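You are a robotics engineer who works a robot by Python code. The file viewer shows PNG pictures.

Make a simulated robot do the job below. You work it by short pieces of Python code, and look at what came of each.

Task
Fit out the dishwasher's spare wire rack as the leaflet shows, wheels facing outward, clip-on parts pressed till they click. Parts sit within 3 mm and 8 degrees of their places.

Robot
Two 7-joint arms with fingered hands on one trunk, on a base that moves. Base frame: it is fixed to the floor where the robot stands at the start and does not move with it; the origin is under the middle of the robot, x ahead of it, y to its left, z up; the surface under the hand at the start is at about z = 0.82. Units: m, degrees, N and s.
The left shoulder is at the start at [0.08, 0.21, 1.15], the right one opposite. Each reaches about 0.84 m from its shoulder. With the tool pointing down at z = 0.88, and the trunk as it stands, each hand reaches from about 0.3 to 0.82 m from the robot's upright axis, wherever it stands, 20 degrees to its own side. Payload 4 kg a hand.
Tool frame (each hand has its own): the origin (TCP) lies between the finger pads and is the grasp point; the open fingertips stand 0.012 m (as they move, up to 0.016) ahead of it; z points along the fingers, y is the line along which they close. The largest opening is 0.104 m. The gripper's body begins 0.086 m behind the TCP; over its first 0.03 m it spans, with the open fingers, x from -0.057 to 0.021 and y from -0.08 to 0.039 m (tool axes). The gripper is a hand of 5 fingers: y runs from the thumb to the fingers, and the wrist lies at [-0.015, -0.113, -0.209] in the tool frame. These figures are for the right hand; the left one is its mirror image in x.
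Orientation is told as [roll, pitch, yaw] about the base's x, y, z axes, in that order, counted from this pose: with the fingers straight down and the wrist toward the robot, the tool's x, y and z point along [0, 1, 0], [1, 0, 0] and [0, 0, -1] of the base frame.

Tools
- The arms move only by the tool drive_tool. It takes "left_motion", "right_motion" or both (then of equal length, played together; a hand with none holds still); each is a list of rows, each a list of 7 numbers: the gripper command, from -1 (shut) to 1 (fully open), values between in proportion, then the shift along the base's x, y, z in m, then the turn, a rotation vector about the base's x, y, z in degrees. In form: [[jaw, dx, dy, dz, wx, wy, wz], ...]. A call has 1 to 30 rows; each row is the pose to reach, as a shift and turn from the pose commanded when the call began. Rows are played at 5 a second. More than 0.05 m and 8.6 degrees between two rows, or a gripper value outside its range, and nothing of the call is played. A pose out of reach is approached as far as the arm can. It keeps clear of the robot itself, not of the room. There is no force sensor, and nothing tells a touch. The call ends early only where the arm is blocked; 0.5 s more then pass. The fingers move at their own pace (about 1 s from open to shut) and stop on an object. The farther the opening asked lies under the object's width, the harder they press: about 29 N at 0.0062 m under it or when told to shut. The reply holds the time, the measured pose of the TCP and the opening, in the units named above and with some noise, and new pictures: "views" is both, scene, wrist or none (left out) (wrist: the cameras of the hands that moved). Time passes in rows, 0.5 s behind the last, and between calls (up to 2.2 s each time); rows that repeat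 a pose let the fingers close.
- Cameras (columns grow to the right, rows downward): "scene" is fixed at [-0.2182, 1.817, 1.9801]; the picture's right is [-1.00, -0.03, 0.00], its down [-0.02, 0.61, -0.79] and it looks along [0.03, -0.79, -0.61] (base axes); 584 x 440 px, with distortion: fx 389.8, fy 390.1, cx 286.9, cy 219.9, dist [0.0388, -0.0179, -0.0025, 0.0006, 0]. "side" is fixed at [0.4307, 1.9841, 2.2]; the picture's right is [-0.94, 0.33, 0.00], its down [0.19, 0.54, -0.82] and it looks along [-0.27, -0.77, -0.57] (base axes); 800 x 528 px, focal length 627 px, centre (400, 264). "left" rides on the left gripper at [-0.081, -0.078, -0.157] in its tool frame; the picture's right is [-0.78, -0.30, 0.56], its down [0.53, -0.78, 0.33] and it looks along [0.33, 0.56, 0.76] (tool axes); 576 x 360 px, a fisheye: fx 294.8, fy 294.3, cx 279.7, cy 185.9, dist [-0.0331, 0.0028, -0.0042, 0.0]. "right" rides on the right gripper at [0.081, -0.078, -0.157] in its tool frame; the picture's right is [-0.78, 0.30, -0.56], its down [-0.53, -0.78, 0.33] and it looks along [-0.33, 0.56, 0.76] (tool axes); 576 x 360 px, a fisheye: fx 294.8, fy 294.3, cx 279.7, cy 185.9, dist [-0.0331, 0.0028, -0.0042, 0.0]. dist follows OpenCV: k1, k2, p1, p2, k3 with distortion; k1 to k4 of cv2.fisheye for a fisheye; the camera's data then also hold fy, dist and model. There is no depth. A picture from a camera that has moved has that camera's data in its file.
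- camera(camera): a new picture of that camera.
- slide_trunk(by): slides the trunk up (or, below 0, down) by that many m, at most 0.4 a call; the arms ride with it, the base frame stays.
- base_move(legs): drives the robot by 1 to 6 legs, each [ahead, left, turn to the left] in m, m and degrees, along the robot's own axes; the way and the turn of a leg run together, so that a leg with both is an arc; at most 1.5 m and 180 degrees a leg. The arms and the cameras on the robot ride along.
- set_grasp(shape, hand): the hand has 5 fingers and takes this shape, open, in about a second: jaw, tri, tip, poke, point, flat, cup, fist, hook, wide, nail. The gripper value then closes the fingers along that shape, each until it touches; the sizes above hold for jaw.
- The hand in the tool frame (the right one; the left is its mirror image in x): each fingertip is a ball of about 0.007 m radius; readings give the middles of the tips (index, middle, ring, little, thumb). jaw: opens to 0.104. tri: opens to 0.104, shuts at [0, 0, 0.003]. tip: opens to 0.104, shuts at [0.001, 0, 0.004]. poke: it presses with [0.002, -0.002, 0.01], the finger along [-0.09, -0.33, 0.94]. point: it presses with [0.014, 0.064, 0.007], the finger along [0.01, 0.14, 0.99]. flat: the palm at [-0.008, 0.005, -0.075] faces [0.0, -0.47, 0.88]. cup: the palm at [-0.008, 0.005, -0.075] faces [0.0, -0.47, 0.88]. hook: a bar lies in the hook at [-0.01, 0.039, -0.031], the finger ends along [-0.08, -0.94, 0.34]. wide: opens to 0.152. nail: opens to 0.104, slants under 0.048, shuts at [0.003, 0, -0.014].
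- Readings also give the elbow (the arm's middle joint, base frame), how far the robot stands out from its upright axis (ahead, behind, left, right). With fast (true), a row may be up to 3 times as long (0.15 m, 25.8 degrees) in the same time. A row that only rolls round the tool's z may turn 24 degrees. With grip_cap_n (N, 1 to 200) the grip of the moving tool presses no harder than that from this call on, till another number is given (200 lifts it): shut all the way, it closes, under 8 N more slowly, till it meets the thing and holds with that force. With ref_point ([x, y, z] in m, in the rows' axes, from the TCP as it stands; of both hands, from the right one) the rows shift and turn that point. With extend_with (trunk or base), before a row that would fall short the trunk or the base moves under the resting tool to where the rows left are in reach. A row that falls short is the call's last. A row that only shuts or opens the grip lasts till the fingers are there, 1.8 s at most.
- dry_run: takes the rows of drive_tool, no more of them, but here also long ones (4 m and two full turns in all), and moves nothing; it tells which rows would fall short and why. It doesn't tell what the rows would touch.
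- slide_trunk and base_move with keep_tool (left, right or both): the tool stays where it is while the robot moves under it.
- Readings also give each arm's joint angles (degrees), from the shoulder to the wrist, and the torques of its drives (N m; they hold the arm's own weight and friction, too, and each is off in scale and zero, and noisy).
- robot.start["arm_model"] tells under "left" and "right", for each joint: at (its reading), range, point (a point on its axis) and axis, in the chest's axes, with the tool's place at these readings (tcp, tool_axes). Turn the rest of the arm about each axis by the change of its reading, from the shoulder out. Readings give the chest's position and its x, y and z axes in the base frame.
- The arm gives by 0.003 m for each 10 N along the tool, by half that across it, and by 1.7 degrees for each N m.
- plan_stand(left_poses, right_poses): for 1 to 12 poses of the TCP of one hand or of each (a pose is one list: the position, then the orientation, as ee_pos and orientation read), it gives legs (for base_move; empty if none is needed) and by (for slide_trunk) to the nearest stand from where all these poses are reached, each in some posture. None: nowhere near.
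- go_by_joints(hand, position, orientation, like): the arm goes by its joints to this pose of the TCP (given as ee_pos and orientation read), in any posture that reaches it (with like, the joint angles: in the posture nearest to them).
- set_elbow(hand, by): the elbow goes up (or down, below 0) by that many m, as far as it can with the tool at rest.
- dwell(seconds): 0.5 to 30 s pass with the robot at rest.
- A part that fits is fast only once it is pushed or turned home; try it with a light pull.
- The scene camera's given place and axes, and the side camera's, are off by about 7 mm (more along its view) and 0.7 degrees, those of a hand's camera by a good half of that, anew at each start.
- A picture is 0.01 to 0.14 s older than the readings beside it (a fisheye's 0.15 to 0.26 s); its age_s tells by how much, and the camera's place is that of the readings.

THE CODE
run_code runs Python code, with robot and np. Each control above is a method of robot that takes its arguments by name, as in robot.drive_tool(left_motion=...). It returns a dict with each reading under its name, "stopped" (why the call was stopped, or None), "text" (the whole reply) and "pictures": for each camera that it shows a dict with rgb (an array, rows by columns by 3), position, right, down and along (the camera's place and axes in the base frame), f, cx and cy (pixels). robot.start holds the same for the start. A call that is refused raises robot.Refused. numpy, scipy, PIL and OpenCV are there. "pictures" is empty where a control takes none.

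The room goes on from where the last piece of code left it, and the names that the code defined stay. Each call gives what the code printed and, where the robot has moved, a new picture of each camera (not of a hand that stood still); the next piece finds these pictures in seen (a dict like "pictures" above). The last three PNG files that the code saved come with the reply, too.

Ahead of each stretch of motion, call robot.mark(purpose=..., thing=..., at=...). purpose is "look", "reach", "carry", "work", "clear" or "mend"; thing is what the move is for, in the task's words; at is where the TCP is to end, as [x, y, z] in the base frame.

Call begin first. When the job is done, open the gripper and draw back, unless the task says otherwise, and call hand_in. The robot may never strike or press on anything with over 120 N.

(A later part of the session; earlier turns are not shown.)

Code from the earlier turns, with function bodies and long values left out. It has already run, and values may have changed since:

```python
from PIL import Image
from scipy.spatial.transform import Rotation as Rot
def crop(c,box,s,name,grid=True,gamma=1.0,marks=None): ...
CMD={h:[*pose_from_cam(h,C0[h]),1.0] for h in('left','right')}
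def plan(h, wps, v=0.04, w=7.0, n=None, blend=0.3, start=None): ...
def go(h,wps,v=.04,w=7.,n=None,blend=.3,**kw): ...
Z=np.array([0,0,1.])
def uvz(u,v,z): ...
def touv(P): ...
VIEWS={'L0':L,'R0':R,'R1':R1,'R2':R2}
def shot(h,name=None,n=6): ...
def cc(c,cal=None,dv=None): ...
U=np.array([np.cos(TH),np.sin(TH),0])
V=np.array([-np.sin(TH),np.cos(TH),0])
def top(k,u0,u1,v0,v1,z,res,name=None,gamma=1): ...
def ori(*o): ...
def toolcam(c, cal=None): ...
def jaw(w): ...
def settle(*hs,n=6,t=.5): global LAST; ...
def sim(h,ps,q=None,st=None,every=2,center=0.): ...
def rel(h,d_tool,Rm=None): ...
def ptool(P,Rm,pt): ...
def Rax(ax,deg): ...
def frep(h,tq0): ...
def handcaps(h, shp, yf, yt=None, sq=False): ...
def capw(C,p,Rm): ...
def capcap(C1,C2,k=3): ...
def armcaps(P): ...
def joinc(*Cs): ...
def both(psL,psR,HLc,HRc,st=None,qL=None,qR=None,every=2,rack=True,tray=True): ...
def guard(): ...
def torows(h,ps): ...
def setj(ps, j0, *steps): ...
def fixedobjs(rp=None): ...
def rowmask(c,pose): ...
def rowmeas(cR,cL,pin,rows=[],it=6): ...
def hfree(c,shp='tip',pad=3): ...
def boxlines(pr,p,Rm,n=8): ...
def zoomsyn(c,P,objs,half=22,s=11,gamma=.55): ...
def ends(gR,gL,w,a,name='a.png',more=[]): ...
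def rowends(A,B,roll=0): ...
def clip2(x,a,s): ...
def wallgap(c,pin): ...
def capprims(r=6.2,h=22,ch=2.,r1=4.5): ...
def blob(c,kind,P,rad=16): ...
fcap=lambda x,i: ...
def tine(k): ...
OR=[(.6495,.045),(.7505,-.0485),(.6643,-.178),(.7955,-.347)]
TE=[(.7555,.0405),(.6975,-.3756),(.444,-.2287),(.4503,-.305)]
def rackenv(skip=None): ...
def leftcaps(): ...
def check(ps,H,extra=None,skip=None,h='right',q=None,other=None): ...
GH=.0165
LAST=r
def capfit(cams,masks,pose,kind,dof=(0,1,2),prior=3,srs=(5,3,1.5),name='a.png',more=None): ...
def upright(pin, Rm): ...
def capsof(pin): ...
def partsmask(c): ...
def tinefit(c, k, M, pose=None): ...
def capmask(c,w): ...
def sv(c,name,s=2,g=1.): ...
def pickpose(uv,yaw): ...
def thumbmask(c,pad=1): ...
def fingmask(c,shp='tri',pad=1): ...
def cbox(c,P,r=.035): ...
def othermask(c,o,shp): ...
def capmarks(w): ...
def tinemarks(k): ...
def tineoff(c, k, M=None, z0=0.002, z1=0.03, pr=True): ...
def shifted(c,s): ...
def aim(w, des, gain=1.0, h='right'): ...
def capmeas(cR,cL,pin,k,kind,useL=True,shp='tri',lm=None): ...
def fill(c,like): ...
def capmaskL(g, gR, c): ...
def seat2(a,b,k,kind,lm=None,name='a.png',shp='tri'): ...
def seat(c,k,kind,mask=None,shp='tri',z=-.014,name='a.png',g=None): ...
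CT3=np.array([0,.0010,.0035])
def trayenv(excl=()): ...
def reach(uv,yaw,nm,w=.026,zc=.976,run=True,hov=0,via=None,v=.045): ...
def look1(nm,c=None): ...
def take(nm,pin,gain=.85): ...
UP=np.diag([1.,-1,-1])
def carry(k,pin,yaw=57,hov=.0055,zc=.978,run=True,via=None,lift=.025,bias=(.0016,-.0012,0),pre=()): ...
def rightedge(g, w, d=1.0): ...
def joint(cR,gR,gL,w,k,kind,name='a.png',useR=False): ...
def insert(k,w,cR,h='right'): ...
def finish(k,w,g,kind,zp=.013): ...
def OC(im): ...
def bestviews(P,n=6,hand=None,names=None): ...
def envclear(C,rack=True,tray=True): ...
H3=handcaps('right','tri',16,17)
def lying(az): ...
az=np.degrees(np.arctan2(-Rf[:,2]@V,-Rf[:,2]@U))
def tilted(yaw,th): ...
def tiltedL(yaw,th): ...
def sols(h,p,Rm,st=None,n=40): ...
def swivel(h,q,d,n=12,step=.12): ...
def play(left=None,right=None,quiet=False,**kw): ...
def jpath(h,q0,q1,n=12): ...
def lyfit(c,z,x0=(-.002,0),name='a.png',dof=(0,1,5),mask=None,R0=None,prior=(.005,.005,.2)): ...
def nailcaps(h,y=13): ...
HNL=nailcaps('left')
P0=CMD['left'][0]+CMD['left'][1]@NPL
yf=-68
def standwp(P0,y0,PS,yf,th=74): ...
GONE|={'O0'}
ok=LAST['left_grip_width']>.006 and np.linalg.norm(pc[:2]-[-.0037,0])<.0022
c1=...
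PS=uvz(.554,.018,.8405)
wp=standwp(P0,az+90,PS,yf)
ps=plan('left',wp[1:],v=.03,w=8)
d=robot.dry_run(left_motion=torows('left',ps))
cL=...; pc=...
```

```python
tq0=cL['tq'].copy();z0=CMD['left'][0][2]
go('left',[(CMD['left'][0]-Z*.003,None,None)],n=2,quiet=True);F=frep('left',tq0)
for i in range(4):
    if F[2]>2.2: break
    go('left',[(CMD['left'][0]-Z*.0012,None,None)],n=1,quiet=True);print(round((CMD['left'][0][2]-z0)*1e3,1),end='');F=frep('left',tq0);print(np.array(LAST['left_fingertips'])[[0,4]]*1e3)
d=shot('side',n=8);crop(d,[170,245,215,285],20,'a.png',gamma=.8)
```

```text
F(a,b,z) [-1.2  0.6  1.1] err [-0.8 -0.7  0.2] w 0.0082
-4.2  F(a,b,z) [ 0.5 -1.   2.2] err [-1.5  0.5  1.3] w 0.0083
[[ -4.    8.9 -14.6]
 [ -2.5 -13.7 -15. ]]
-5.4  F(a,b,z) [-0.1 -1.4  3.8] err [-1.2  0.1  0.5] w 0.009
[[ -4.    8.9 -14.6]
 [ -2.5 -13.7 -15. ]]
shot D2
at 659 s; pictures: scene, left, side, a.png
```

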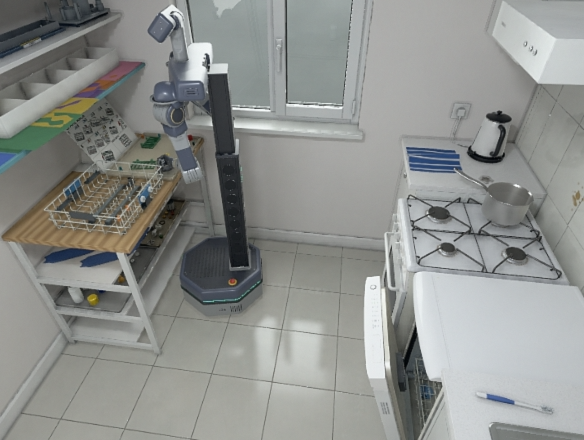

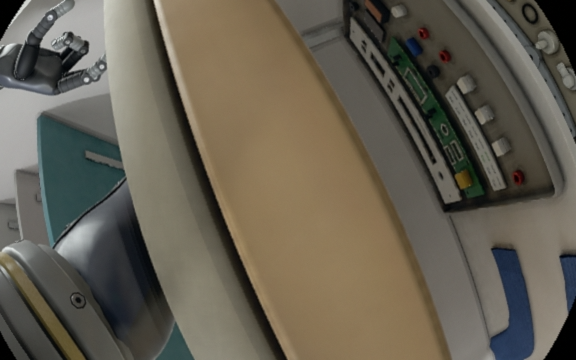

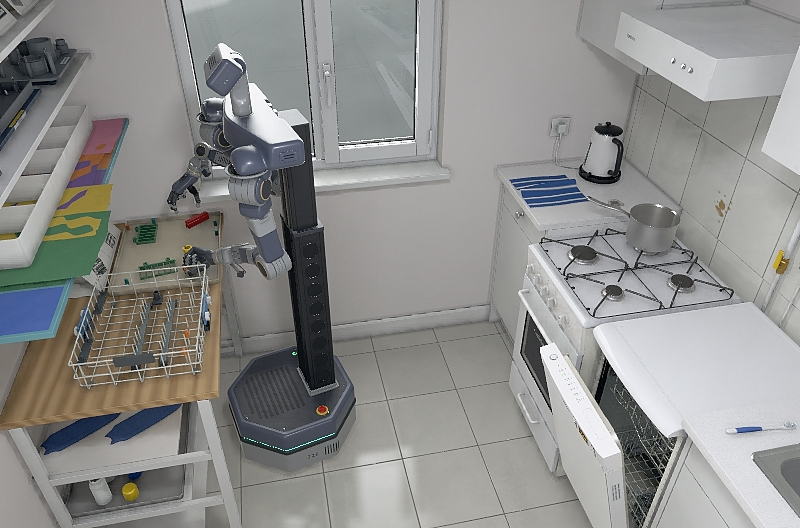

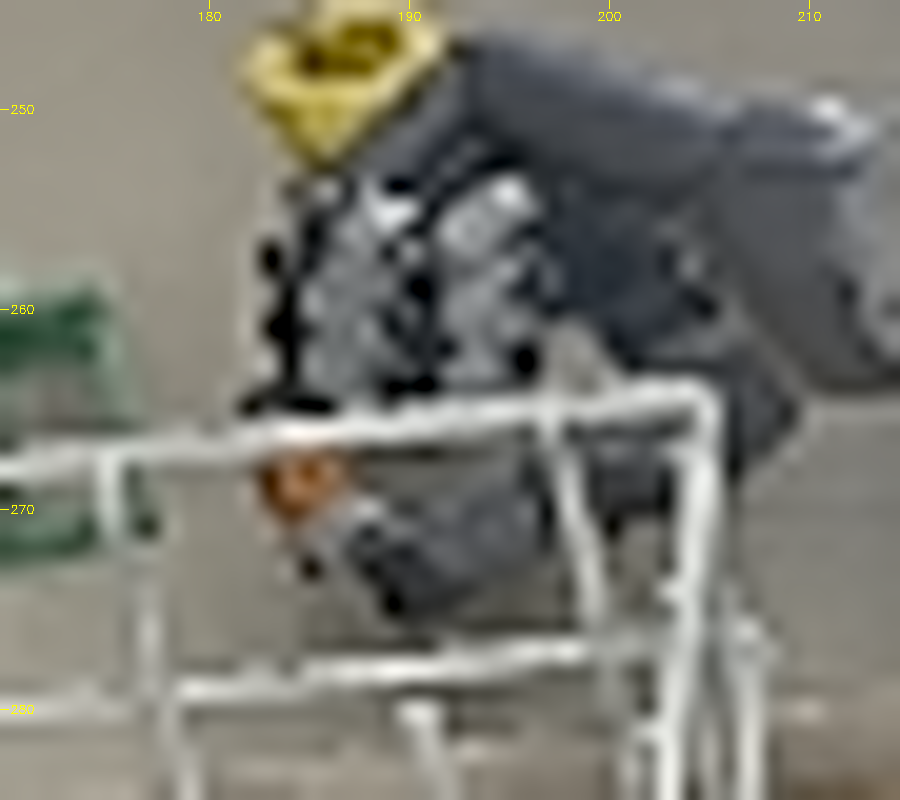

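```python
p=CMD['left'][0];R1=CMD['left'][1];j=jaw(.023)
robot.mark(purpose='clear',thing='orange cap',at=(rel('left',[0,0,-.035])+Z*.012).tolist())
a=[p+Z*.0008,R1,j];ps=[a,a,a]+plan('left',[(rel('left',[0,0,-.022])+Z*.002,None,None,.008),(rel('left',[0,0,-.05])+Z*.01,None,None,.02)],start=a)
play(left=ps,grip_cap_n=200);cR=settle('right');crop(cR,[20,10,130,100],9,'a.png',gamma=.7);d=shot('side',n=8);crop(d,[170,245,215,285],20,'b.png',gamma=.8)
```

```text
left t 662.4 pos [0.5187, -0.0519, 0.8565] [73.9, 0.0, -74.2] err mm [-0.2  1.8 -1.9] deg [-0.   0.1  0. ] w 0.0231 q [37.1, -10.5, -121.5, 62.4, -98.2, -57.6, 28.0]
shot R160
  right act-cmd [ 0.1 -0.5  0.7] [-0.08 -0.16 -0.16] read-cmd [-0.5 -1.1  0.7] w 0.0699 tips [[9.1, 42.8, 3.9], [-8.8, 42.1, 3.9], [-0.2, -43.2, 3.7]]
shot D3
at 663 s; pictures: scene, left, side, a.png, b.png
```

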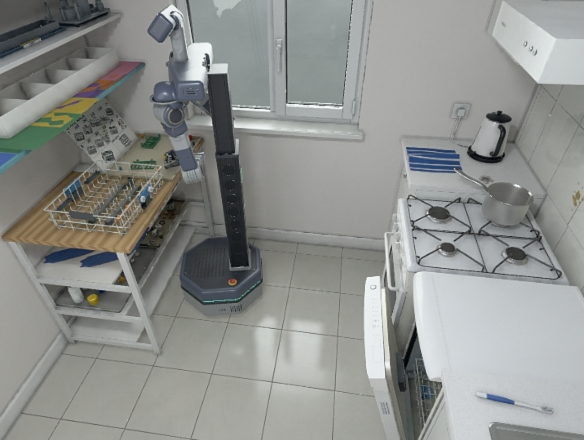

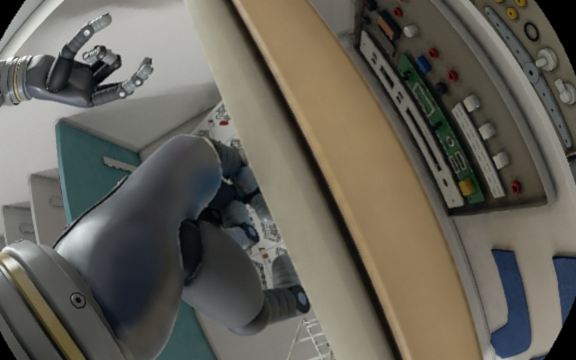

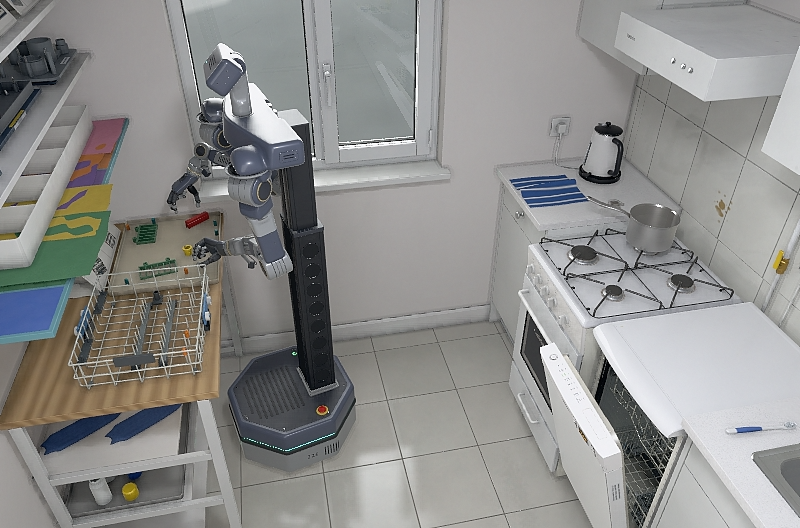

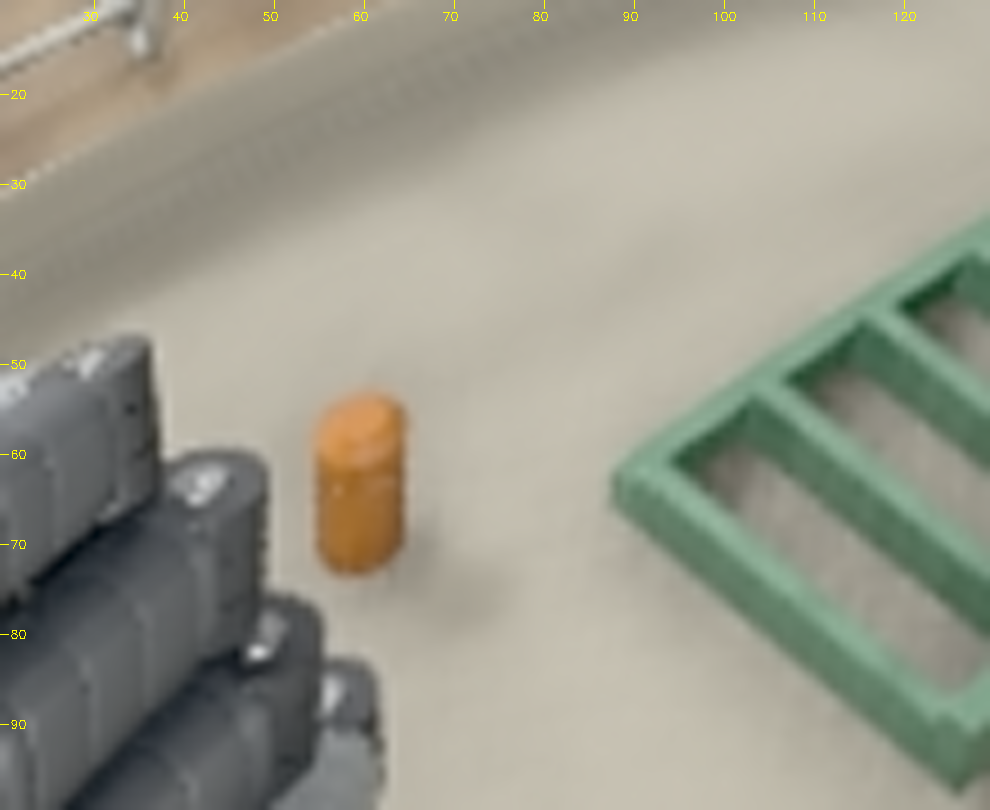

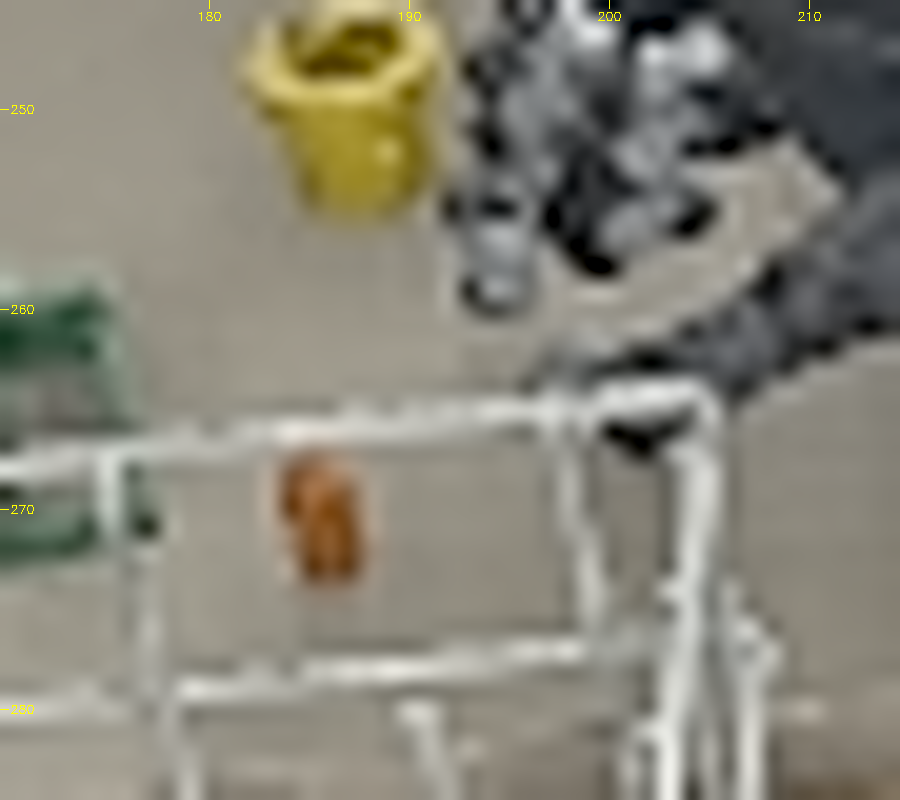

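```python
def rdcam(c):
    if isinstance(c,str):c=VIEWS[c]
    o=dict(cc(c));o['pose']=c['pose'];return shifted(o,c['read'][0]-c['pose'][0])
w=capfit([rdcam(cR)],[None],(uvz(.552,.018,.824),np.eye(3)),'orange',dof=(0,1),prior=6,srs=(6,3,1.5),name='c.png');OR[0]=tuple(touv(w[0])[:2]);GONE.discard('O0');print(OR[0])
for i in(2,3):
    for k in('R155','R156','R157'):
        try: w=capfit([rdcam(k)],[None],(uvz(*TE[i],.824),np.eye(3)),'teal',dof=(0,1),prior=6,srs=(6,3,1.5),name='c.png');print(i,k,touv(w[0]).round(4))
        except Exception as e: print(e)
T=[top(rdcam(k),.41,.48,-.40,-.16,.840,.0002,gamma=.8) for k in('R155','R156','R157')];Image.fromarray(np.vstack(T)).save('a.png')
psL=plan('left',[(uvz(.39,.02,.885),None,None),(uvz(.35,.20,.89),tiltedL(-85,62),None),(uvz(.34,.40,.88),tiltedL(-100,55),None)],v=.04,blend=.4)
o=sim('left',psL,every=3,center=0);print(min((capcap(joinc(capw(HNL,x[2],x[3]),armcaps(x[1])),joinc(rackenv(),trayenv()),1)[0] for x in o),key=lambda x:x[2]))
print(robot.dry_run(left_motion=torows('left',psL))['text'])
```

```text
fit n [119] med 0.07 d mm [-2.5 -1.9  0. ] deg [0. 0. 0.] sd [0.08 0.1 ]
(np.float64(0.5497122990798029), np.float64(0.01581755933493757))
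fit n [106] med 0.13 d mm [-1.4  1.   0. ] deg [0. 0. 0.] sd [0.13 0.05]
2 R155 [ 0.4425 -0.2279  0.824 ]
fit n [87] med 0.28 d mm [0.1 0.5 0. ] deg [0. 0. 0.] sd [0.17 0.07]
2 R156 [ 0.444  -0.2282  0.824 ]
fit n [111] med 0.07 d mm [-1.4  1.4  0. ] deg [0. 0. 0.] sd [0.05 0.08]
2 R157 [ 0.4425 -0.2275  0.824 ]
fit n [110] med 0.14 d mm [-1.7  1.4  0. ] deg [0. 0. 0.] sd [0.06 0.07]
3 R155 [ 0.4484 -0.3037  0.824 ]
fit n [110] med 0.08 d mm [0.1 0.9 0. ] deg [0. 0. 0.] sd [0.06 0.07]
3 R156 [ 0.4503 -0.3041  0.824 ]
fit n [51] med 0.06 d mm [-1.4  1.5  0. ] deg [0. 0. 0.] sd [0.07 0.13]
3 R157 [ 0.4488 -0.3036  0.824 ]
0 [0.513 0.004 0.86 ] [  35.  -10. -122.   63.  -96.  -59.   27.] err 0.0 m 25 el [0.22 0.32 1.02] wr [0.29 0.04 0.93]
3 [0.416 0.021 0.88 ] [  15.   -5. -127.   70.  -83.  -81.   25.] err 0.0 m 20 el [0.24 0.34 1.02] wr [0.19 0.05 0.95]
6 [0.371 0.105 0.887] [  -6.   21. -147.   91.  -54. -107.   37.] err 0.0 m 0 el [0.38 0.36 1.05] wr [0.16 0.17 0.98]
9 [0.351 0.215 0.888] [ -20.   28. -147.  101.  -37. -115.   44.] err 93.3 m 0 el [0.42 0.32 1.06] wr [0.15 0.2  1.02]
12 [0.344 0.326 0.884] [-107.   47. -147.  106.   53. -115.  131.] err 108.4 m 0 el [0.26 0.1  1.13] wr [0.12 0.35 1.02]
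15 [0.34 0.4  0.88] [-107.   32. -147.   96.   43. -115.  129.] err 146.9 m 0 el [0.26 0.16 1.07] wr [0.12 0.41 0.99]
('palm', 'wall', 18.1)
left hand would fall short: row 4, 5, 6, 7, 8, 9, 10, 11, 12, 13, 14, 15, 16 (row 4: the arm would meet the robot's body; short by 0.032 m and 0.0 degrees; another posture of the arm reaches the last pose; with extend_with the robot looks for a place from which the rows are in reach)
left fingertips at the last pose, as now bent (base frame): [[0.363, 0.347, 0.885], [0.35, 0.375, 0.913], [0.353, 0.377, 0.931], [0.354, 0.379, 0.944], [0.373, 0.384, 0.886]]
at 663 s; pictures: scene, side, c.png, a.png
```

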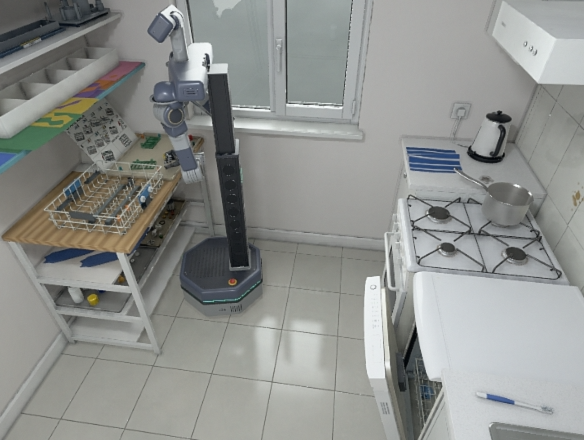

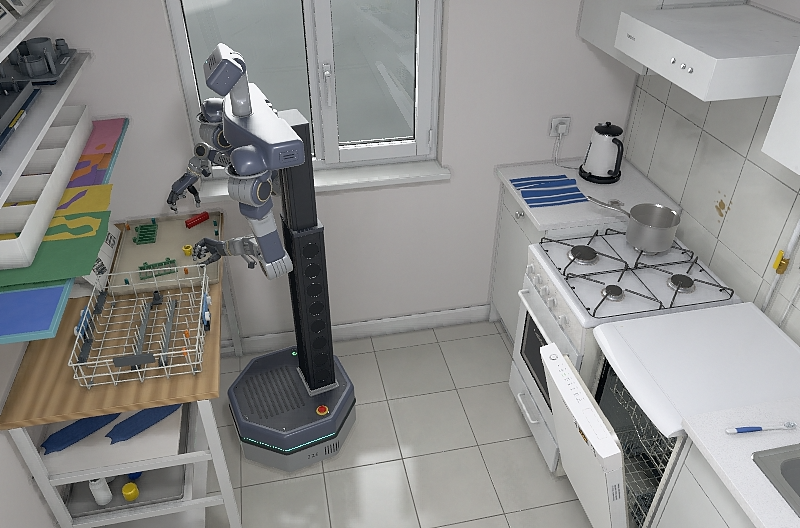

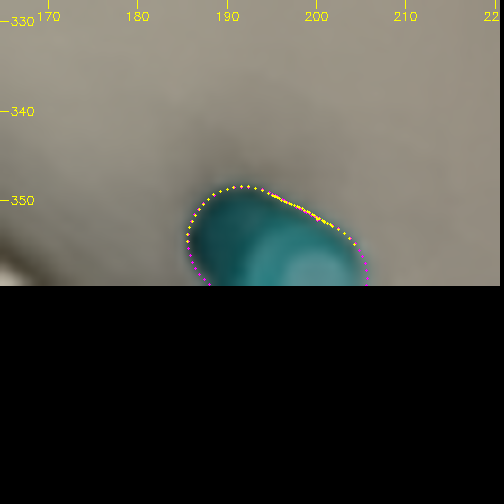

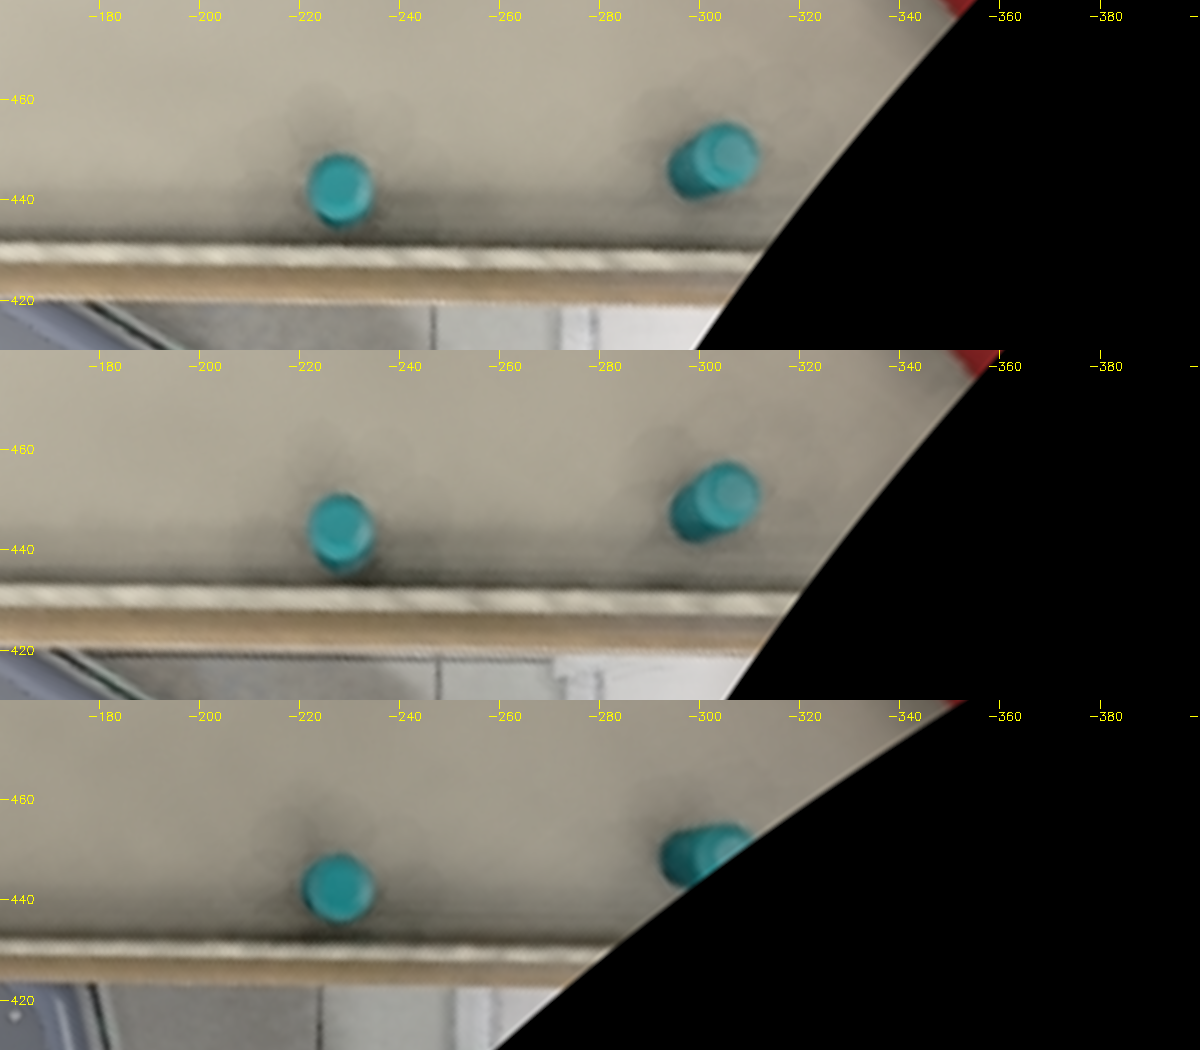

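```python
TE[2]=(.4427,-.2277);TE[3]=(.4486,-.3037)
psL=plan('left',[(uvz(.51,.02,.92),tiltedL(-62,55),None,.03),(uvz(.53,.12,.995),tiltedL(-45,30),None),(uvz(.54,.42,.995),tiltedL(-20,10),None),(uvz(.47,.70,.97),ori(0,0,0),None)],v=.042,w=7.5,blend=.4)
oL=sim('left',psL,every=3,center=0);print(min((capcap(joinc(capw(HNL,x[2],x[3]),armcaps(x[1])),joinc(rackenv(),trayenv()),1)[0] for x in oL),key=lambda x:x[2]))
print(robot.dry_run(left_motion=torows('left',psL))['text'][:400])
def trayenv(excl=()):
    n,A,B,r=[],[],[],[]
    for nm,uv in list(zip(['O0','O1','O2','O3'],OR))+list(zip(['T0','T1','T2','T3'],TE)):
        if nm in excl or nm in GONE or uv is None: continue
        n.append(nm);A.append(uvz(*uv,.83));B.append(uvz(*uv,.841));r.append(.0066)
    for nm,a,b,rr in [('funnel',(.551,-.114,.83),(.551,-.114,.84),.019),('handle',(.565,-.31,.838),(.485,-.37,.838),.017)]+[('sleeve',(*uv,.83),(*uv,.838),.009) for uv in((.622,-.071),(.702,-.057),(.756,-.25),(.756,-.331))]:
        if nm in GONE: continue
        n.append(nm);A.append(uvz(*a));B.append(uvz(*b));r.append(rr)
    W=[(.434,.100),(.8155,.098),(.8065,-.391),(.427,-.389)]
    for i in range(4):
        for z in(.832,.8385): n.append('wall');A.append(uvz(*W[i],z));B.append(uvz(*W[(i+1)%4],z));r.append(.0022)
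    return n,np.array(A),np.array(B),np.array(r)
def tippose(uv,yaw,away,tilt,gh=GH):
    # the grasp of a cap that is tipped by `tilt` about its foot edge toward azimuth `away`
    d=U*np.cos(np.radians(away))+V*np.sin(np.radians(away));Q=Rax(np.cross(Z,d),tilt) if 0 else Rot.from_rotvec(np.cross(Z,d)*np.radians(tilt)).as_matrix();e=uvz(*uv,.824)+d*.0062
    Rm=Q@ori(0,0,yaw);return ptool(e+Q@(Z*gh-d*.0062),Rm,CT3),Rm
OR[3]=(.7948,-.3472);E=trayenv(['O3'])
for yaw in(-100,-107,-114):
    for tl in(8,12):
        pG,Rm=tippose(OR[3],yaw,180,tl,.017);capO=(['O3'],uvz(*OR[3],.826)[None],uvz(*OR[3],.8445)[None],np.array([.00645]))
        print(yaw,tl,[capcap(capw(handcaps('right','tri',yf,yt),pG,Rm),E,2) for yf,yt in((8,11.5),(16,17))],'cap',capcap(capw(handcaps('right','tri',16,17),pG,Rm),capO,3))
```

```text
0 [0.521 0.004 0.864] [  36.  -10. -121.   65.  -94.  -57.   25.] err 0.0 m 26 el [0.22 0.31 1.02] wr [0.3  0.03 0.94]
3 [0.513 0.03  0.925] [  27.   -4. -115.   92.  -61.  -67.    6.] err 0.1 m 32 el [0.24 0.34 1.02] wr [0.32 0.05 1.06]
6 [0.526 0.103 0.979] [  30.    4. -109.  115.  -36.  -83.    2.] err 0.1 m 32 el [0.27 0.37 1.02] wr [0.37 0.12 1.16]
9 [0.533 0.213 0.995] [  53.   30. -121.  130.  -10.  -87.   19.] err 0.0 m 17 el [0.32 0.49 1.07] wr [0.4  0.23 1.19]
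12 [0.537 0.337 0.995] [  82.   55. -122.  135.   16.  -66.   21.] err 0.1 m 12 el [0.23 0.58 1.15] wr [0.41 0.35 1.2 ]
15 [0.527 0.459 0.99 ] [  98.   75. -117.  126.   47.  -42.    9.] err 0.1 m 9 el [0.14 0.6  1.25] wr [0.41 0.48 1.2 ]
18 [0.5   0.58  0.981] [ 103.   89. -119.  109.   89.  -26.  -21.] err 0.0 m 4 el [0.12 0.6  1.32] wr [0.39 0.6  1.19]
21 [0.473 0.69  0.971] [ 106.   83. -112.   87.  112.  -38.  -47.] err 0.0 m 1 el [0.1  0.59 1.29] wr [0.36 0.71 1.18]
22 [0.47 0.7  0.97] [ 106.   83. -111.   85.  113.  -39.  -49.] err 0.0 m 1 el [0.11 0.59 1.29] wr [0.36 0.72 1.18]
('palm', 'wall', 26.6)
every row is in reach
left fingertips at the last pose, as now bent (base frame): [[0.561, 0.642, 0.983], [0.539, 0.656, 1.016], [0.538, 0.672, 1.024], [0.537, 0.683, 1.031], [0.523, 0.646, 0.984]]
-100 8 [[('ix0', 'wall', -1.3), ('ix0', 'wall', 3.1)], [('ix0', 'wall', -0.3), ('th0', 'wall', 2.4)]] cap [('th0', 'O3', 3.0), ('ix0', 'O3', 3.1), ('md0', 'O3', 5.4)]
-100 12 [[('ix0', 'wall', 0.2), ('ix0', 'wall', 4.5)], [('ix0', 'wall', 1.1), ('th0', 'wall', 3.8)]] cap [('ix0', 'O3', 2.9), ('th0', 'O3', 3.0), ('md0', 'O3', 6.2)]
-107 8 [[('ix0', 'wall', -0.4), ('th0', 'wall', 1.8)], [('th0', 'wall', 0.5), ('ix0', 'wall', 1.5)]] cap [('th0', 'O3', 2.7), ('ix0', 'O3', 3.4), ('md0', 'O3', 5.6)]
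-107 12 [[('ix0', 'wall', 1.0), ('th0', 'wall', 3.2)], [('th0', 'wall', 2.0), ('ix0', 'wall', 2.8)]] cap [('th0', 'O3', 2.5), ('ix0', 'O3', 3.3), ('md0', 'O3', 6.4)]
-114 8 [[('ix0', 'wall', 0.6), ('th0', 'wall', 0.6)], [('th0', 'wall', -1.2), ('th0', 'wall', 3.3)]] cap [('th0', 'O3', 2.4), ('ix0', 'O3', 3.7), ('md0', 'O3', 5.7)]
-114 12 [[('ix0', 'wall', 2.0), ('th0', 'wall', 2.0)], [('th0', 'wall', 0.4), ('ix0', 'wall', 4.7)]] cap [('th0', 'O3', 2.0), ('ix0', 'O3', 3.8), ('md0', 'O3', 6.6)]
at 663 s; pictures: scene, side
```

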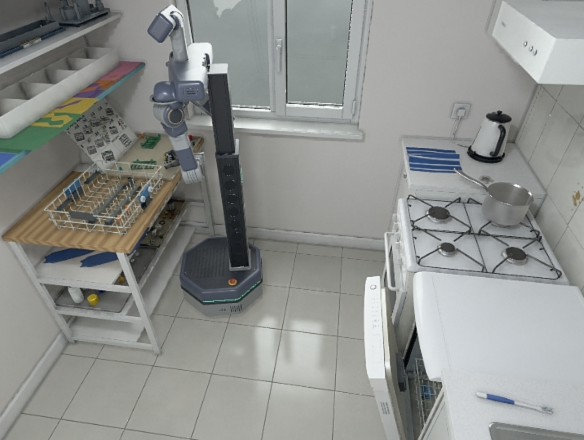

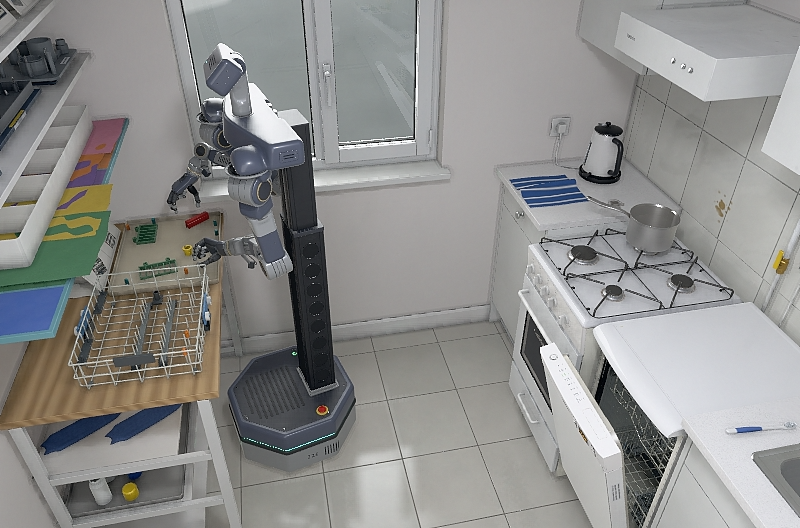

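```python
pG,Rm=tippose(OR[3],-106,180,12,.017);pH=pG-Rm[:,2]*.024
psR=[CMD['right']]*5+setj(plan('right',[(uvz(.66,-.29,.935),ori(0,0,-40),None),(pG-Rm[:,2]*.06,Rm,None),(pH,None,None,.014)],v=.04,w=7.5,blend=.35),CMD['right'][2],(2,jaw(.019)))
oL,oR=both(psL,psR,HNL,H3,rack=False,tray=False,every=4)
N=max(len(psL),len(psR));pd=lambda ps:ps+[ps[-1]]*(N-len(ps))
d=robot.dry_run(left_motion=torows('left',pd(psL)),right_motion=torows('right',pd(psR)));print(N,d['text'][:300])
if d['text'].startswith('every'):
    robot.mark(purpose='reach',thing='orange cap',at=pG.tolist());play(left=psL,right=psR,grip_cap_n=200)
    c=settle('right');print(touv(LAST['left_elbow']),touv(LAST['right_elbow']));sv(c,'b.png')
    g=rdcam(c);w=capfit([g],[thumbmask(c)],(uvz(*OR[3],.824),np.eye(3)),'orange',dof=(0,1),prior=5,srs=(6,3,1.5));print(touv(w[0]));top(g,.74,.83,-.41,-.29,.840,.00012,'c.png',gamma=.8)
```

```text
0 L [  28.  -14. -106.   65. -101.  -53.   26.] 41 (58, 'table') R [-17. -35.  76. 114.  63. -78. -50.] 31 (109, 'rwall') ('fore', 'elbow', 142.5)
4 L [ 14. -24. -81. 100. -65. -53.  -9.] 42 (144, 'table') R [-17. -35.  76. 114.  63. -78. -50.] 31 (109, 'rwall') ('fore', 'upper', 118.7)
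8 L [ 19. -24. -67. 126. -34. -70. -27.] 21 (195, 'shelf') R [-19. -25.  72. 115.  40. -72. -25.] 32 (114, 'sill') ('cam', 'upper', 168.6)
12 L [ 27. -18. -27. 135.   7. -81. -47.] 12 (188, 'shelf') R [-24.  -1.  74. 111.   2. -73.  -1.] 36 (109, 'rwall') ('elbow', 'elbow', 254.7)
16 L [ 42.   2.  -3. 121.  31. -98. -57.] 17 (193, 'table') R [-16.  22.  71.  97. -30. -67.  22.] 48 (84, 'shelf') ('elbow', 'elbow', 260.9)
20 L [  61.   22.   -1.   94.   37. -101.  -64.] 14 (183, 'table') R [ -6.  40.  69.  77. -59. -64.  57.] 51 (78, 'rwall') ('upper', 'upper', 316.6)
24 L [ 69.  28.  -7.  85.  39. -99. -64.] 16 (193, 'table') R [  1.  43.  67.  61. -68. -61.  76.] 54 (52, 'leaf') ('upper', 'upper', 319.6)
25 L [ 70.  28.  -8.  85.  40. -98. -63.] 17 (193, 'table') R [  2.  43.  66.  61. -68. -61.  76.] 54 (49, 'leaf') ('upper', 'upper', 319.7)
26 every row is in reach
left fingertips at the last pose, as now bent (base frame): [[0.561, 0.642, 0.983], [0.539, 0.656, 1.016], [0.538, 0.672, 1.024], [0.537, 0.683, 1.031], [0.523, 0.646, 0.984]]
right fingertips at the last pose, as now bent (base frame): [[0.737, -0.472, 0.864], [0.721, -0.465, 
left t 669.3 pos [0.5443, 0.6432, 0.9691] [0.0, -0.1, -6.4] err mm [ 1.4 -1.9 -0.9] deg [-0.  -0.1 -0.2] w 0.0231 q [106.6, 82.2, -110.6, 85.7, 112.4, -39.6, -48.7]
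right t 669.3 pos [0.7435, -0.4293, 0.8667] [11.5, 3.2, -112.1] err mm [-0.1 -0.1 -2.2] deg [-0.1  0.1 -0.2] w 0.0183 q [1.3, 43.7, 67.8, 61.5, -68.8, -60.4, 75.4]
shot R161
  right act-cmd [ 0.7  0.1 -0.8] [-0.01  0.24 -0.21] read-cmd [-0.1 -0.  -2. ] w 0.0183 tips [[8.7, 16.6, 3.2], [-9.2, 16.5, 3.6], [0.6, -18.3, 2.7]]
[0.10285561 0.58676235 1.285     ] [ 0.54903249 -0.01491979  1.0961    ]
fit n [106] med 0.24 d mm [-0.3  0.4  0. ] deg [0. 0. 0.] sd [0.12 0.1 ]
[ 0.7944578  -0.34684905  0.824     ]
at 670 s; pictures: scene, right, left, side, b.png, a.png, c.png
```

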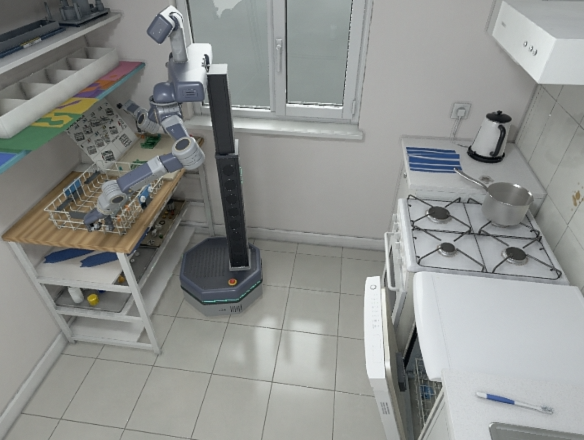

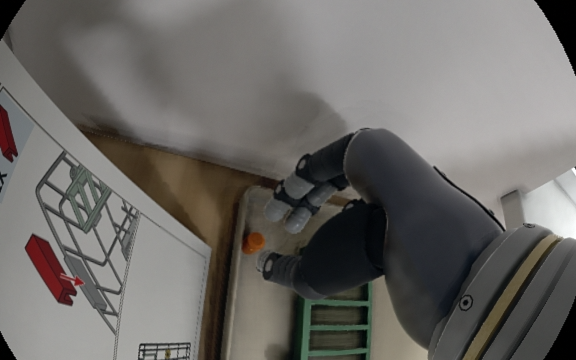

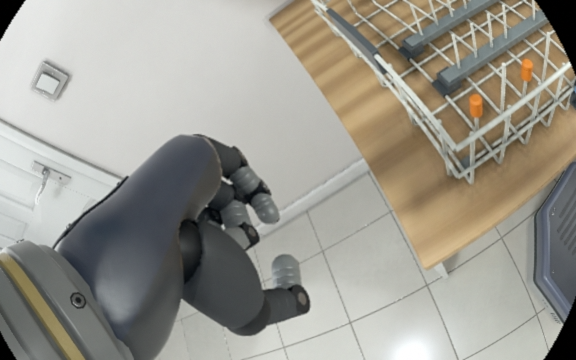

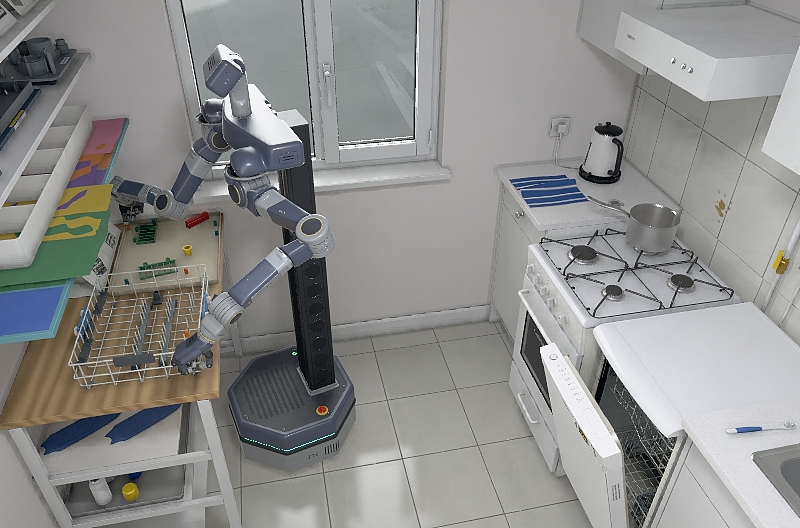

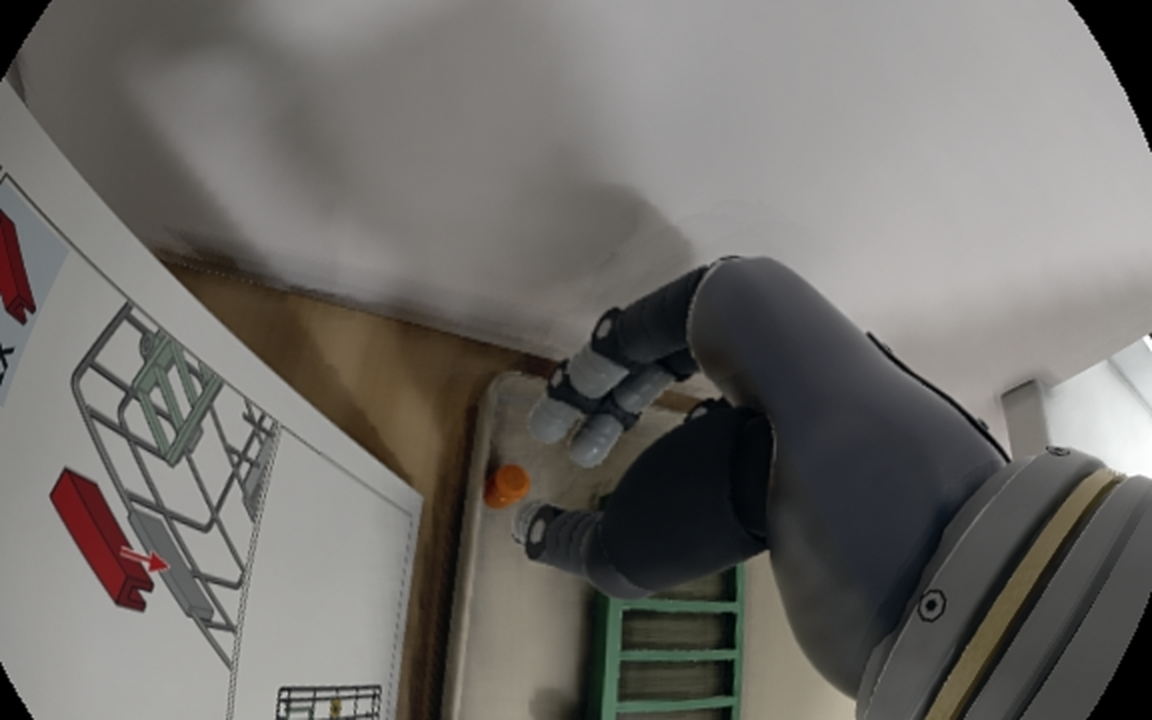

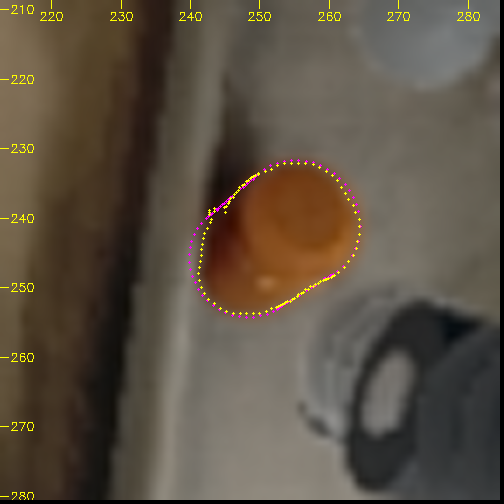

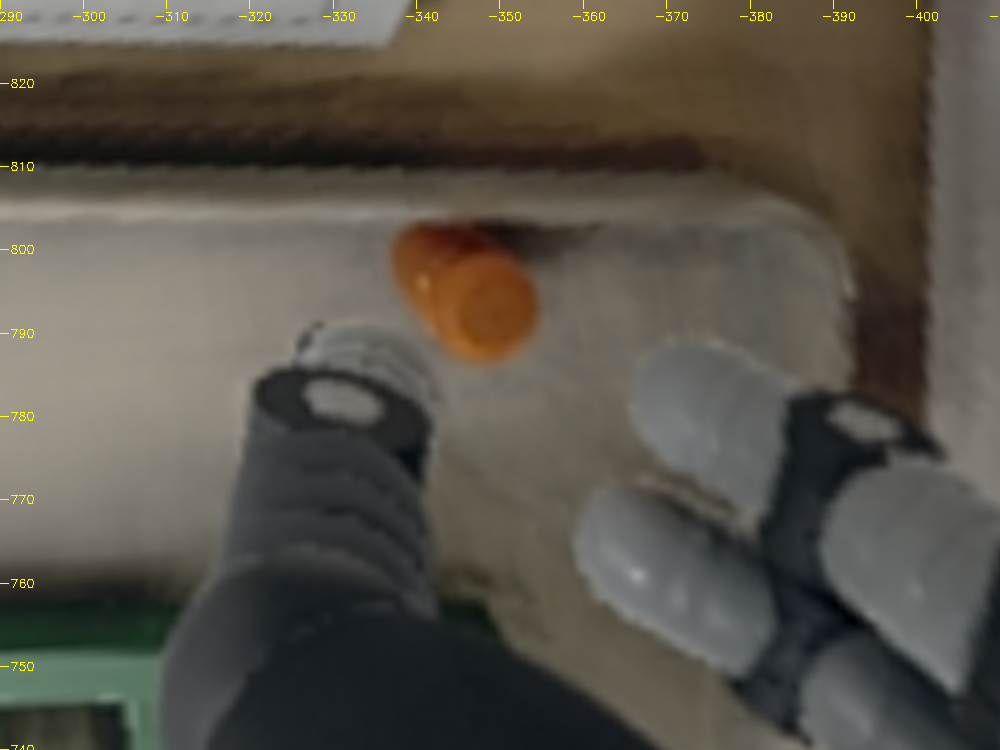

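```python
OR[3]=(.7943,-.3469);pG,Rm=tippose(OR[3],-106,180,12,.017);tq0=c['tq'].copy();e=c['read'][0]-CMD['right'][0]
go('right',[(pG-e*.7,Rm,None)],n=5);frep('right',tq0)
def lookT(nm,uv,pG,name='a.png'):
    c=settle('right');g=rdcam(c);w=capfit([g],[thumbmask(c)],(uvz(*uv,.824),np.eye(3)),'orange' if nm[0]=='O' else 'teal',dof=(0,1),prior=5,srs=(5,3,1.5),name=name)
    d=(w[0]-uvz(*uv,.824))+pG-c['read'][0];print('to go (tool)',(d@CMD['right'][1]*1e3).round(1),'uvz',(np.array([d@U,d@V,d[2]])*1e3).round(1));return c,d
c,d=lookT('O3',OR[3],pG);top(rdcam(c),.76,.82,-.39,-.31,.840,.0001,'c.png',gamma=.8)
```

```text
right t 671.4 pos [0.7489, -0.4293, 0.847] [11.4, 3.2, -112.1] err mm [0.7 0.  0.2] deg [-0.   0.2 -0.2] w 0.0183 q [3.2, 43.3, 66.8, 56.4, -70.2, -58.3, 79.5]
  F(a,b,z) [-0.6 -0.7 -1.3] err [0.7 0.1 0.2] w 0.0183
shot R162
  right act-cmd [1.4 0.7 1.8] [-0.18  0.34 -0.19] read-cmd [ 0.8 -0.2  0.5] w 0.0183 tips [[8.7, 16.6, 3.2], [-9.2, 16.5, 3.6], [0.6, -18.3, 2.7]]
fit n [86] med 0.27 d mm [-0.8 -1.6  0. ] deg [0. 0. 0.] sd [0.08 0.07]
to go (tool) [-1.4  2.1  1.5] uvz [-1.5 -1.7 -1.9]
at 672 s; pictures: scene, right, side, a.png, c.png
```

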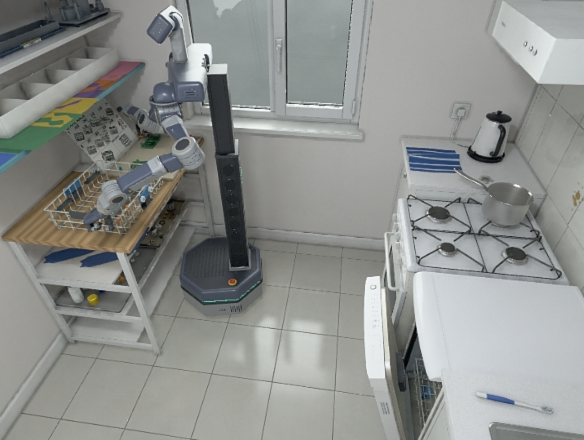

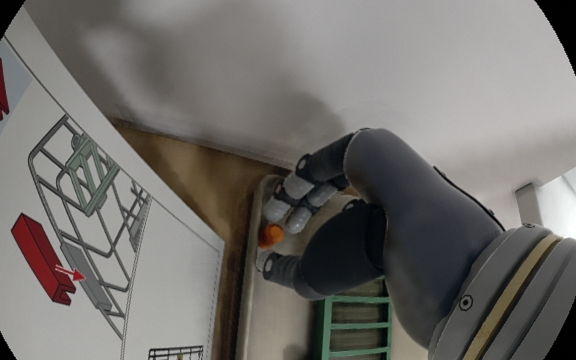

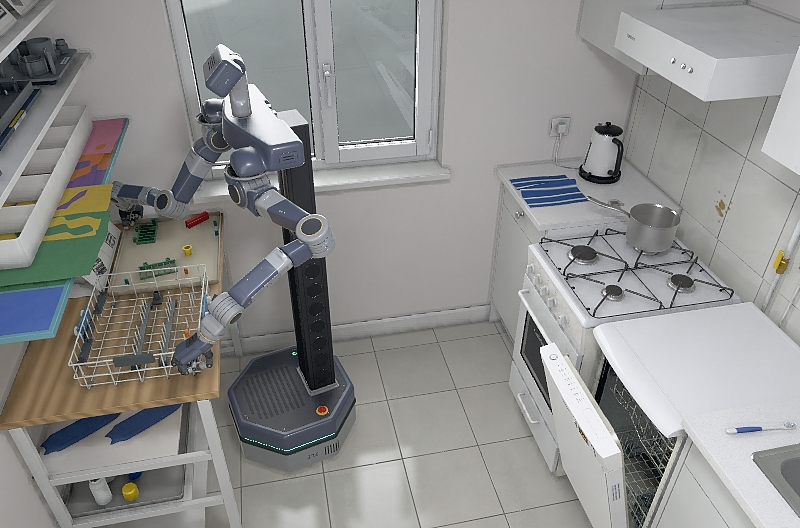

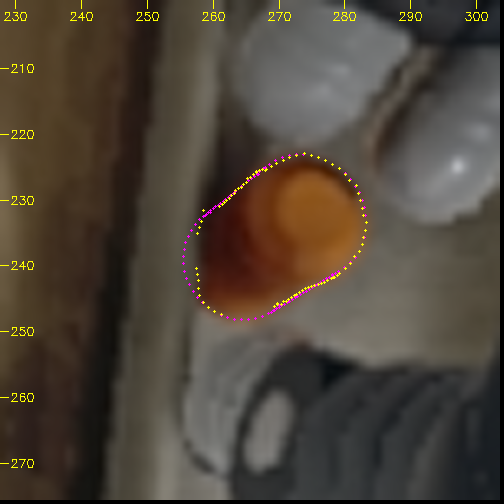

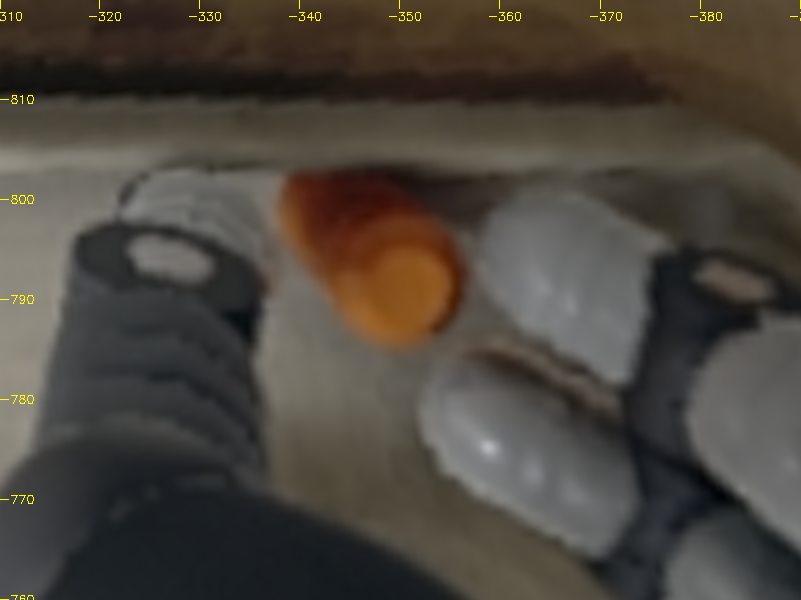

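```python
def takeT(nm,d,gain=.8,gh=.017):
    p0=CMD['right'][0];p1=p0+d*gain;R1=CMD['right'][1];j=CMD['right'][2];kind='orange' if nm[0]=='O' else 'teal'
    play(right=([[(p1+p0)/2,R1,j],[p1,R1,j],[p1,R1,j]] if np.linalg.norm(d)>.0009 else [])+[[p1,R1,-1]],grip_cap_n=5);GONE.add(nm)
    c=settle('right');pin=capfit([toolcam(c)],[fingmask(c)],(CT3+[0,0,gh],UP),kind,dof=range(5),prior=[2,2,.7,5,5],srs=(4,2.5,1.5));print('cap in tool',(pin[0]*1e3).round(1),np.degrees(pin[1][:2,2]).round(1));return c,pin
c,pin=takeT('O3',d);frep('right',tq0)
```

```text
right t 673.4 pos [0.7489, -0.4301, 0.8447] [11.5, 3.2, -112.1] err mm [ 2.   0.4 -0.6] deg [-0.1  0.1 -0.2] w 0.0066 q [3.4, 43.1, 66.8, 56.3, -70.1, -58.0, 79.4]
shot R163
  right act-cmd [1.7 1.3 0.5] [-0.16  0.23 -0.26] read-cmd [ 1.9  0.4 -0.4] w 0.0042 tips [[9.3, 11.7, 5.2], [-9.4, 6.4, 4.0], [-0.1, -11.2, 3.4]]
fit n [43] med 0.17 d mm [1.9 0.3 0.1] deg [ -3.3 -12.2   0. ] sd [ 0.33  0.39  0.69 22.39 11.6 ]
cap in tool [-0.5  2.  20.3] [12.1 -3.3]
  F(a,b,z) [ 0.3 -1.1 -1.2] err [ 1.9  0.7 -0.4] w 0.0042
at 674 s; pictures: scene, right, side, a.png
```

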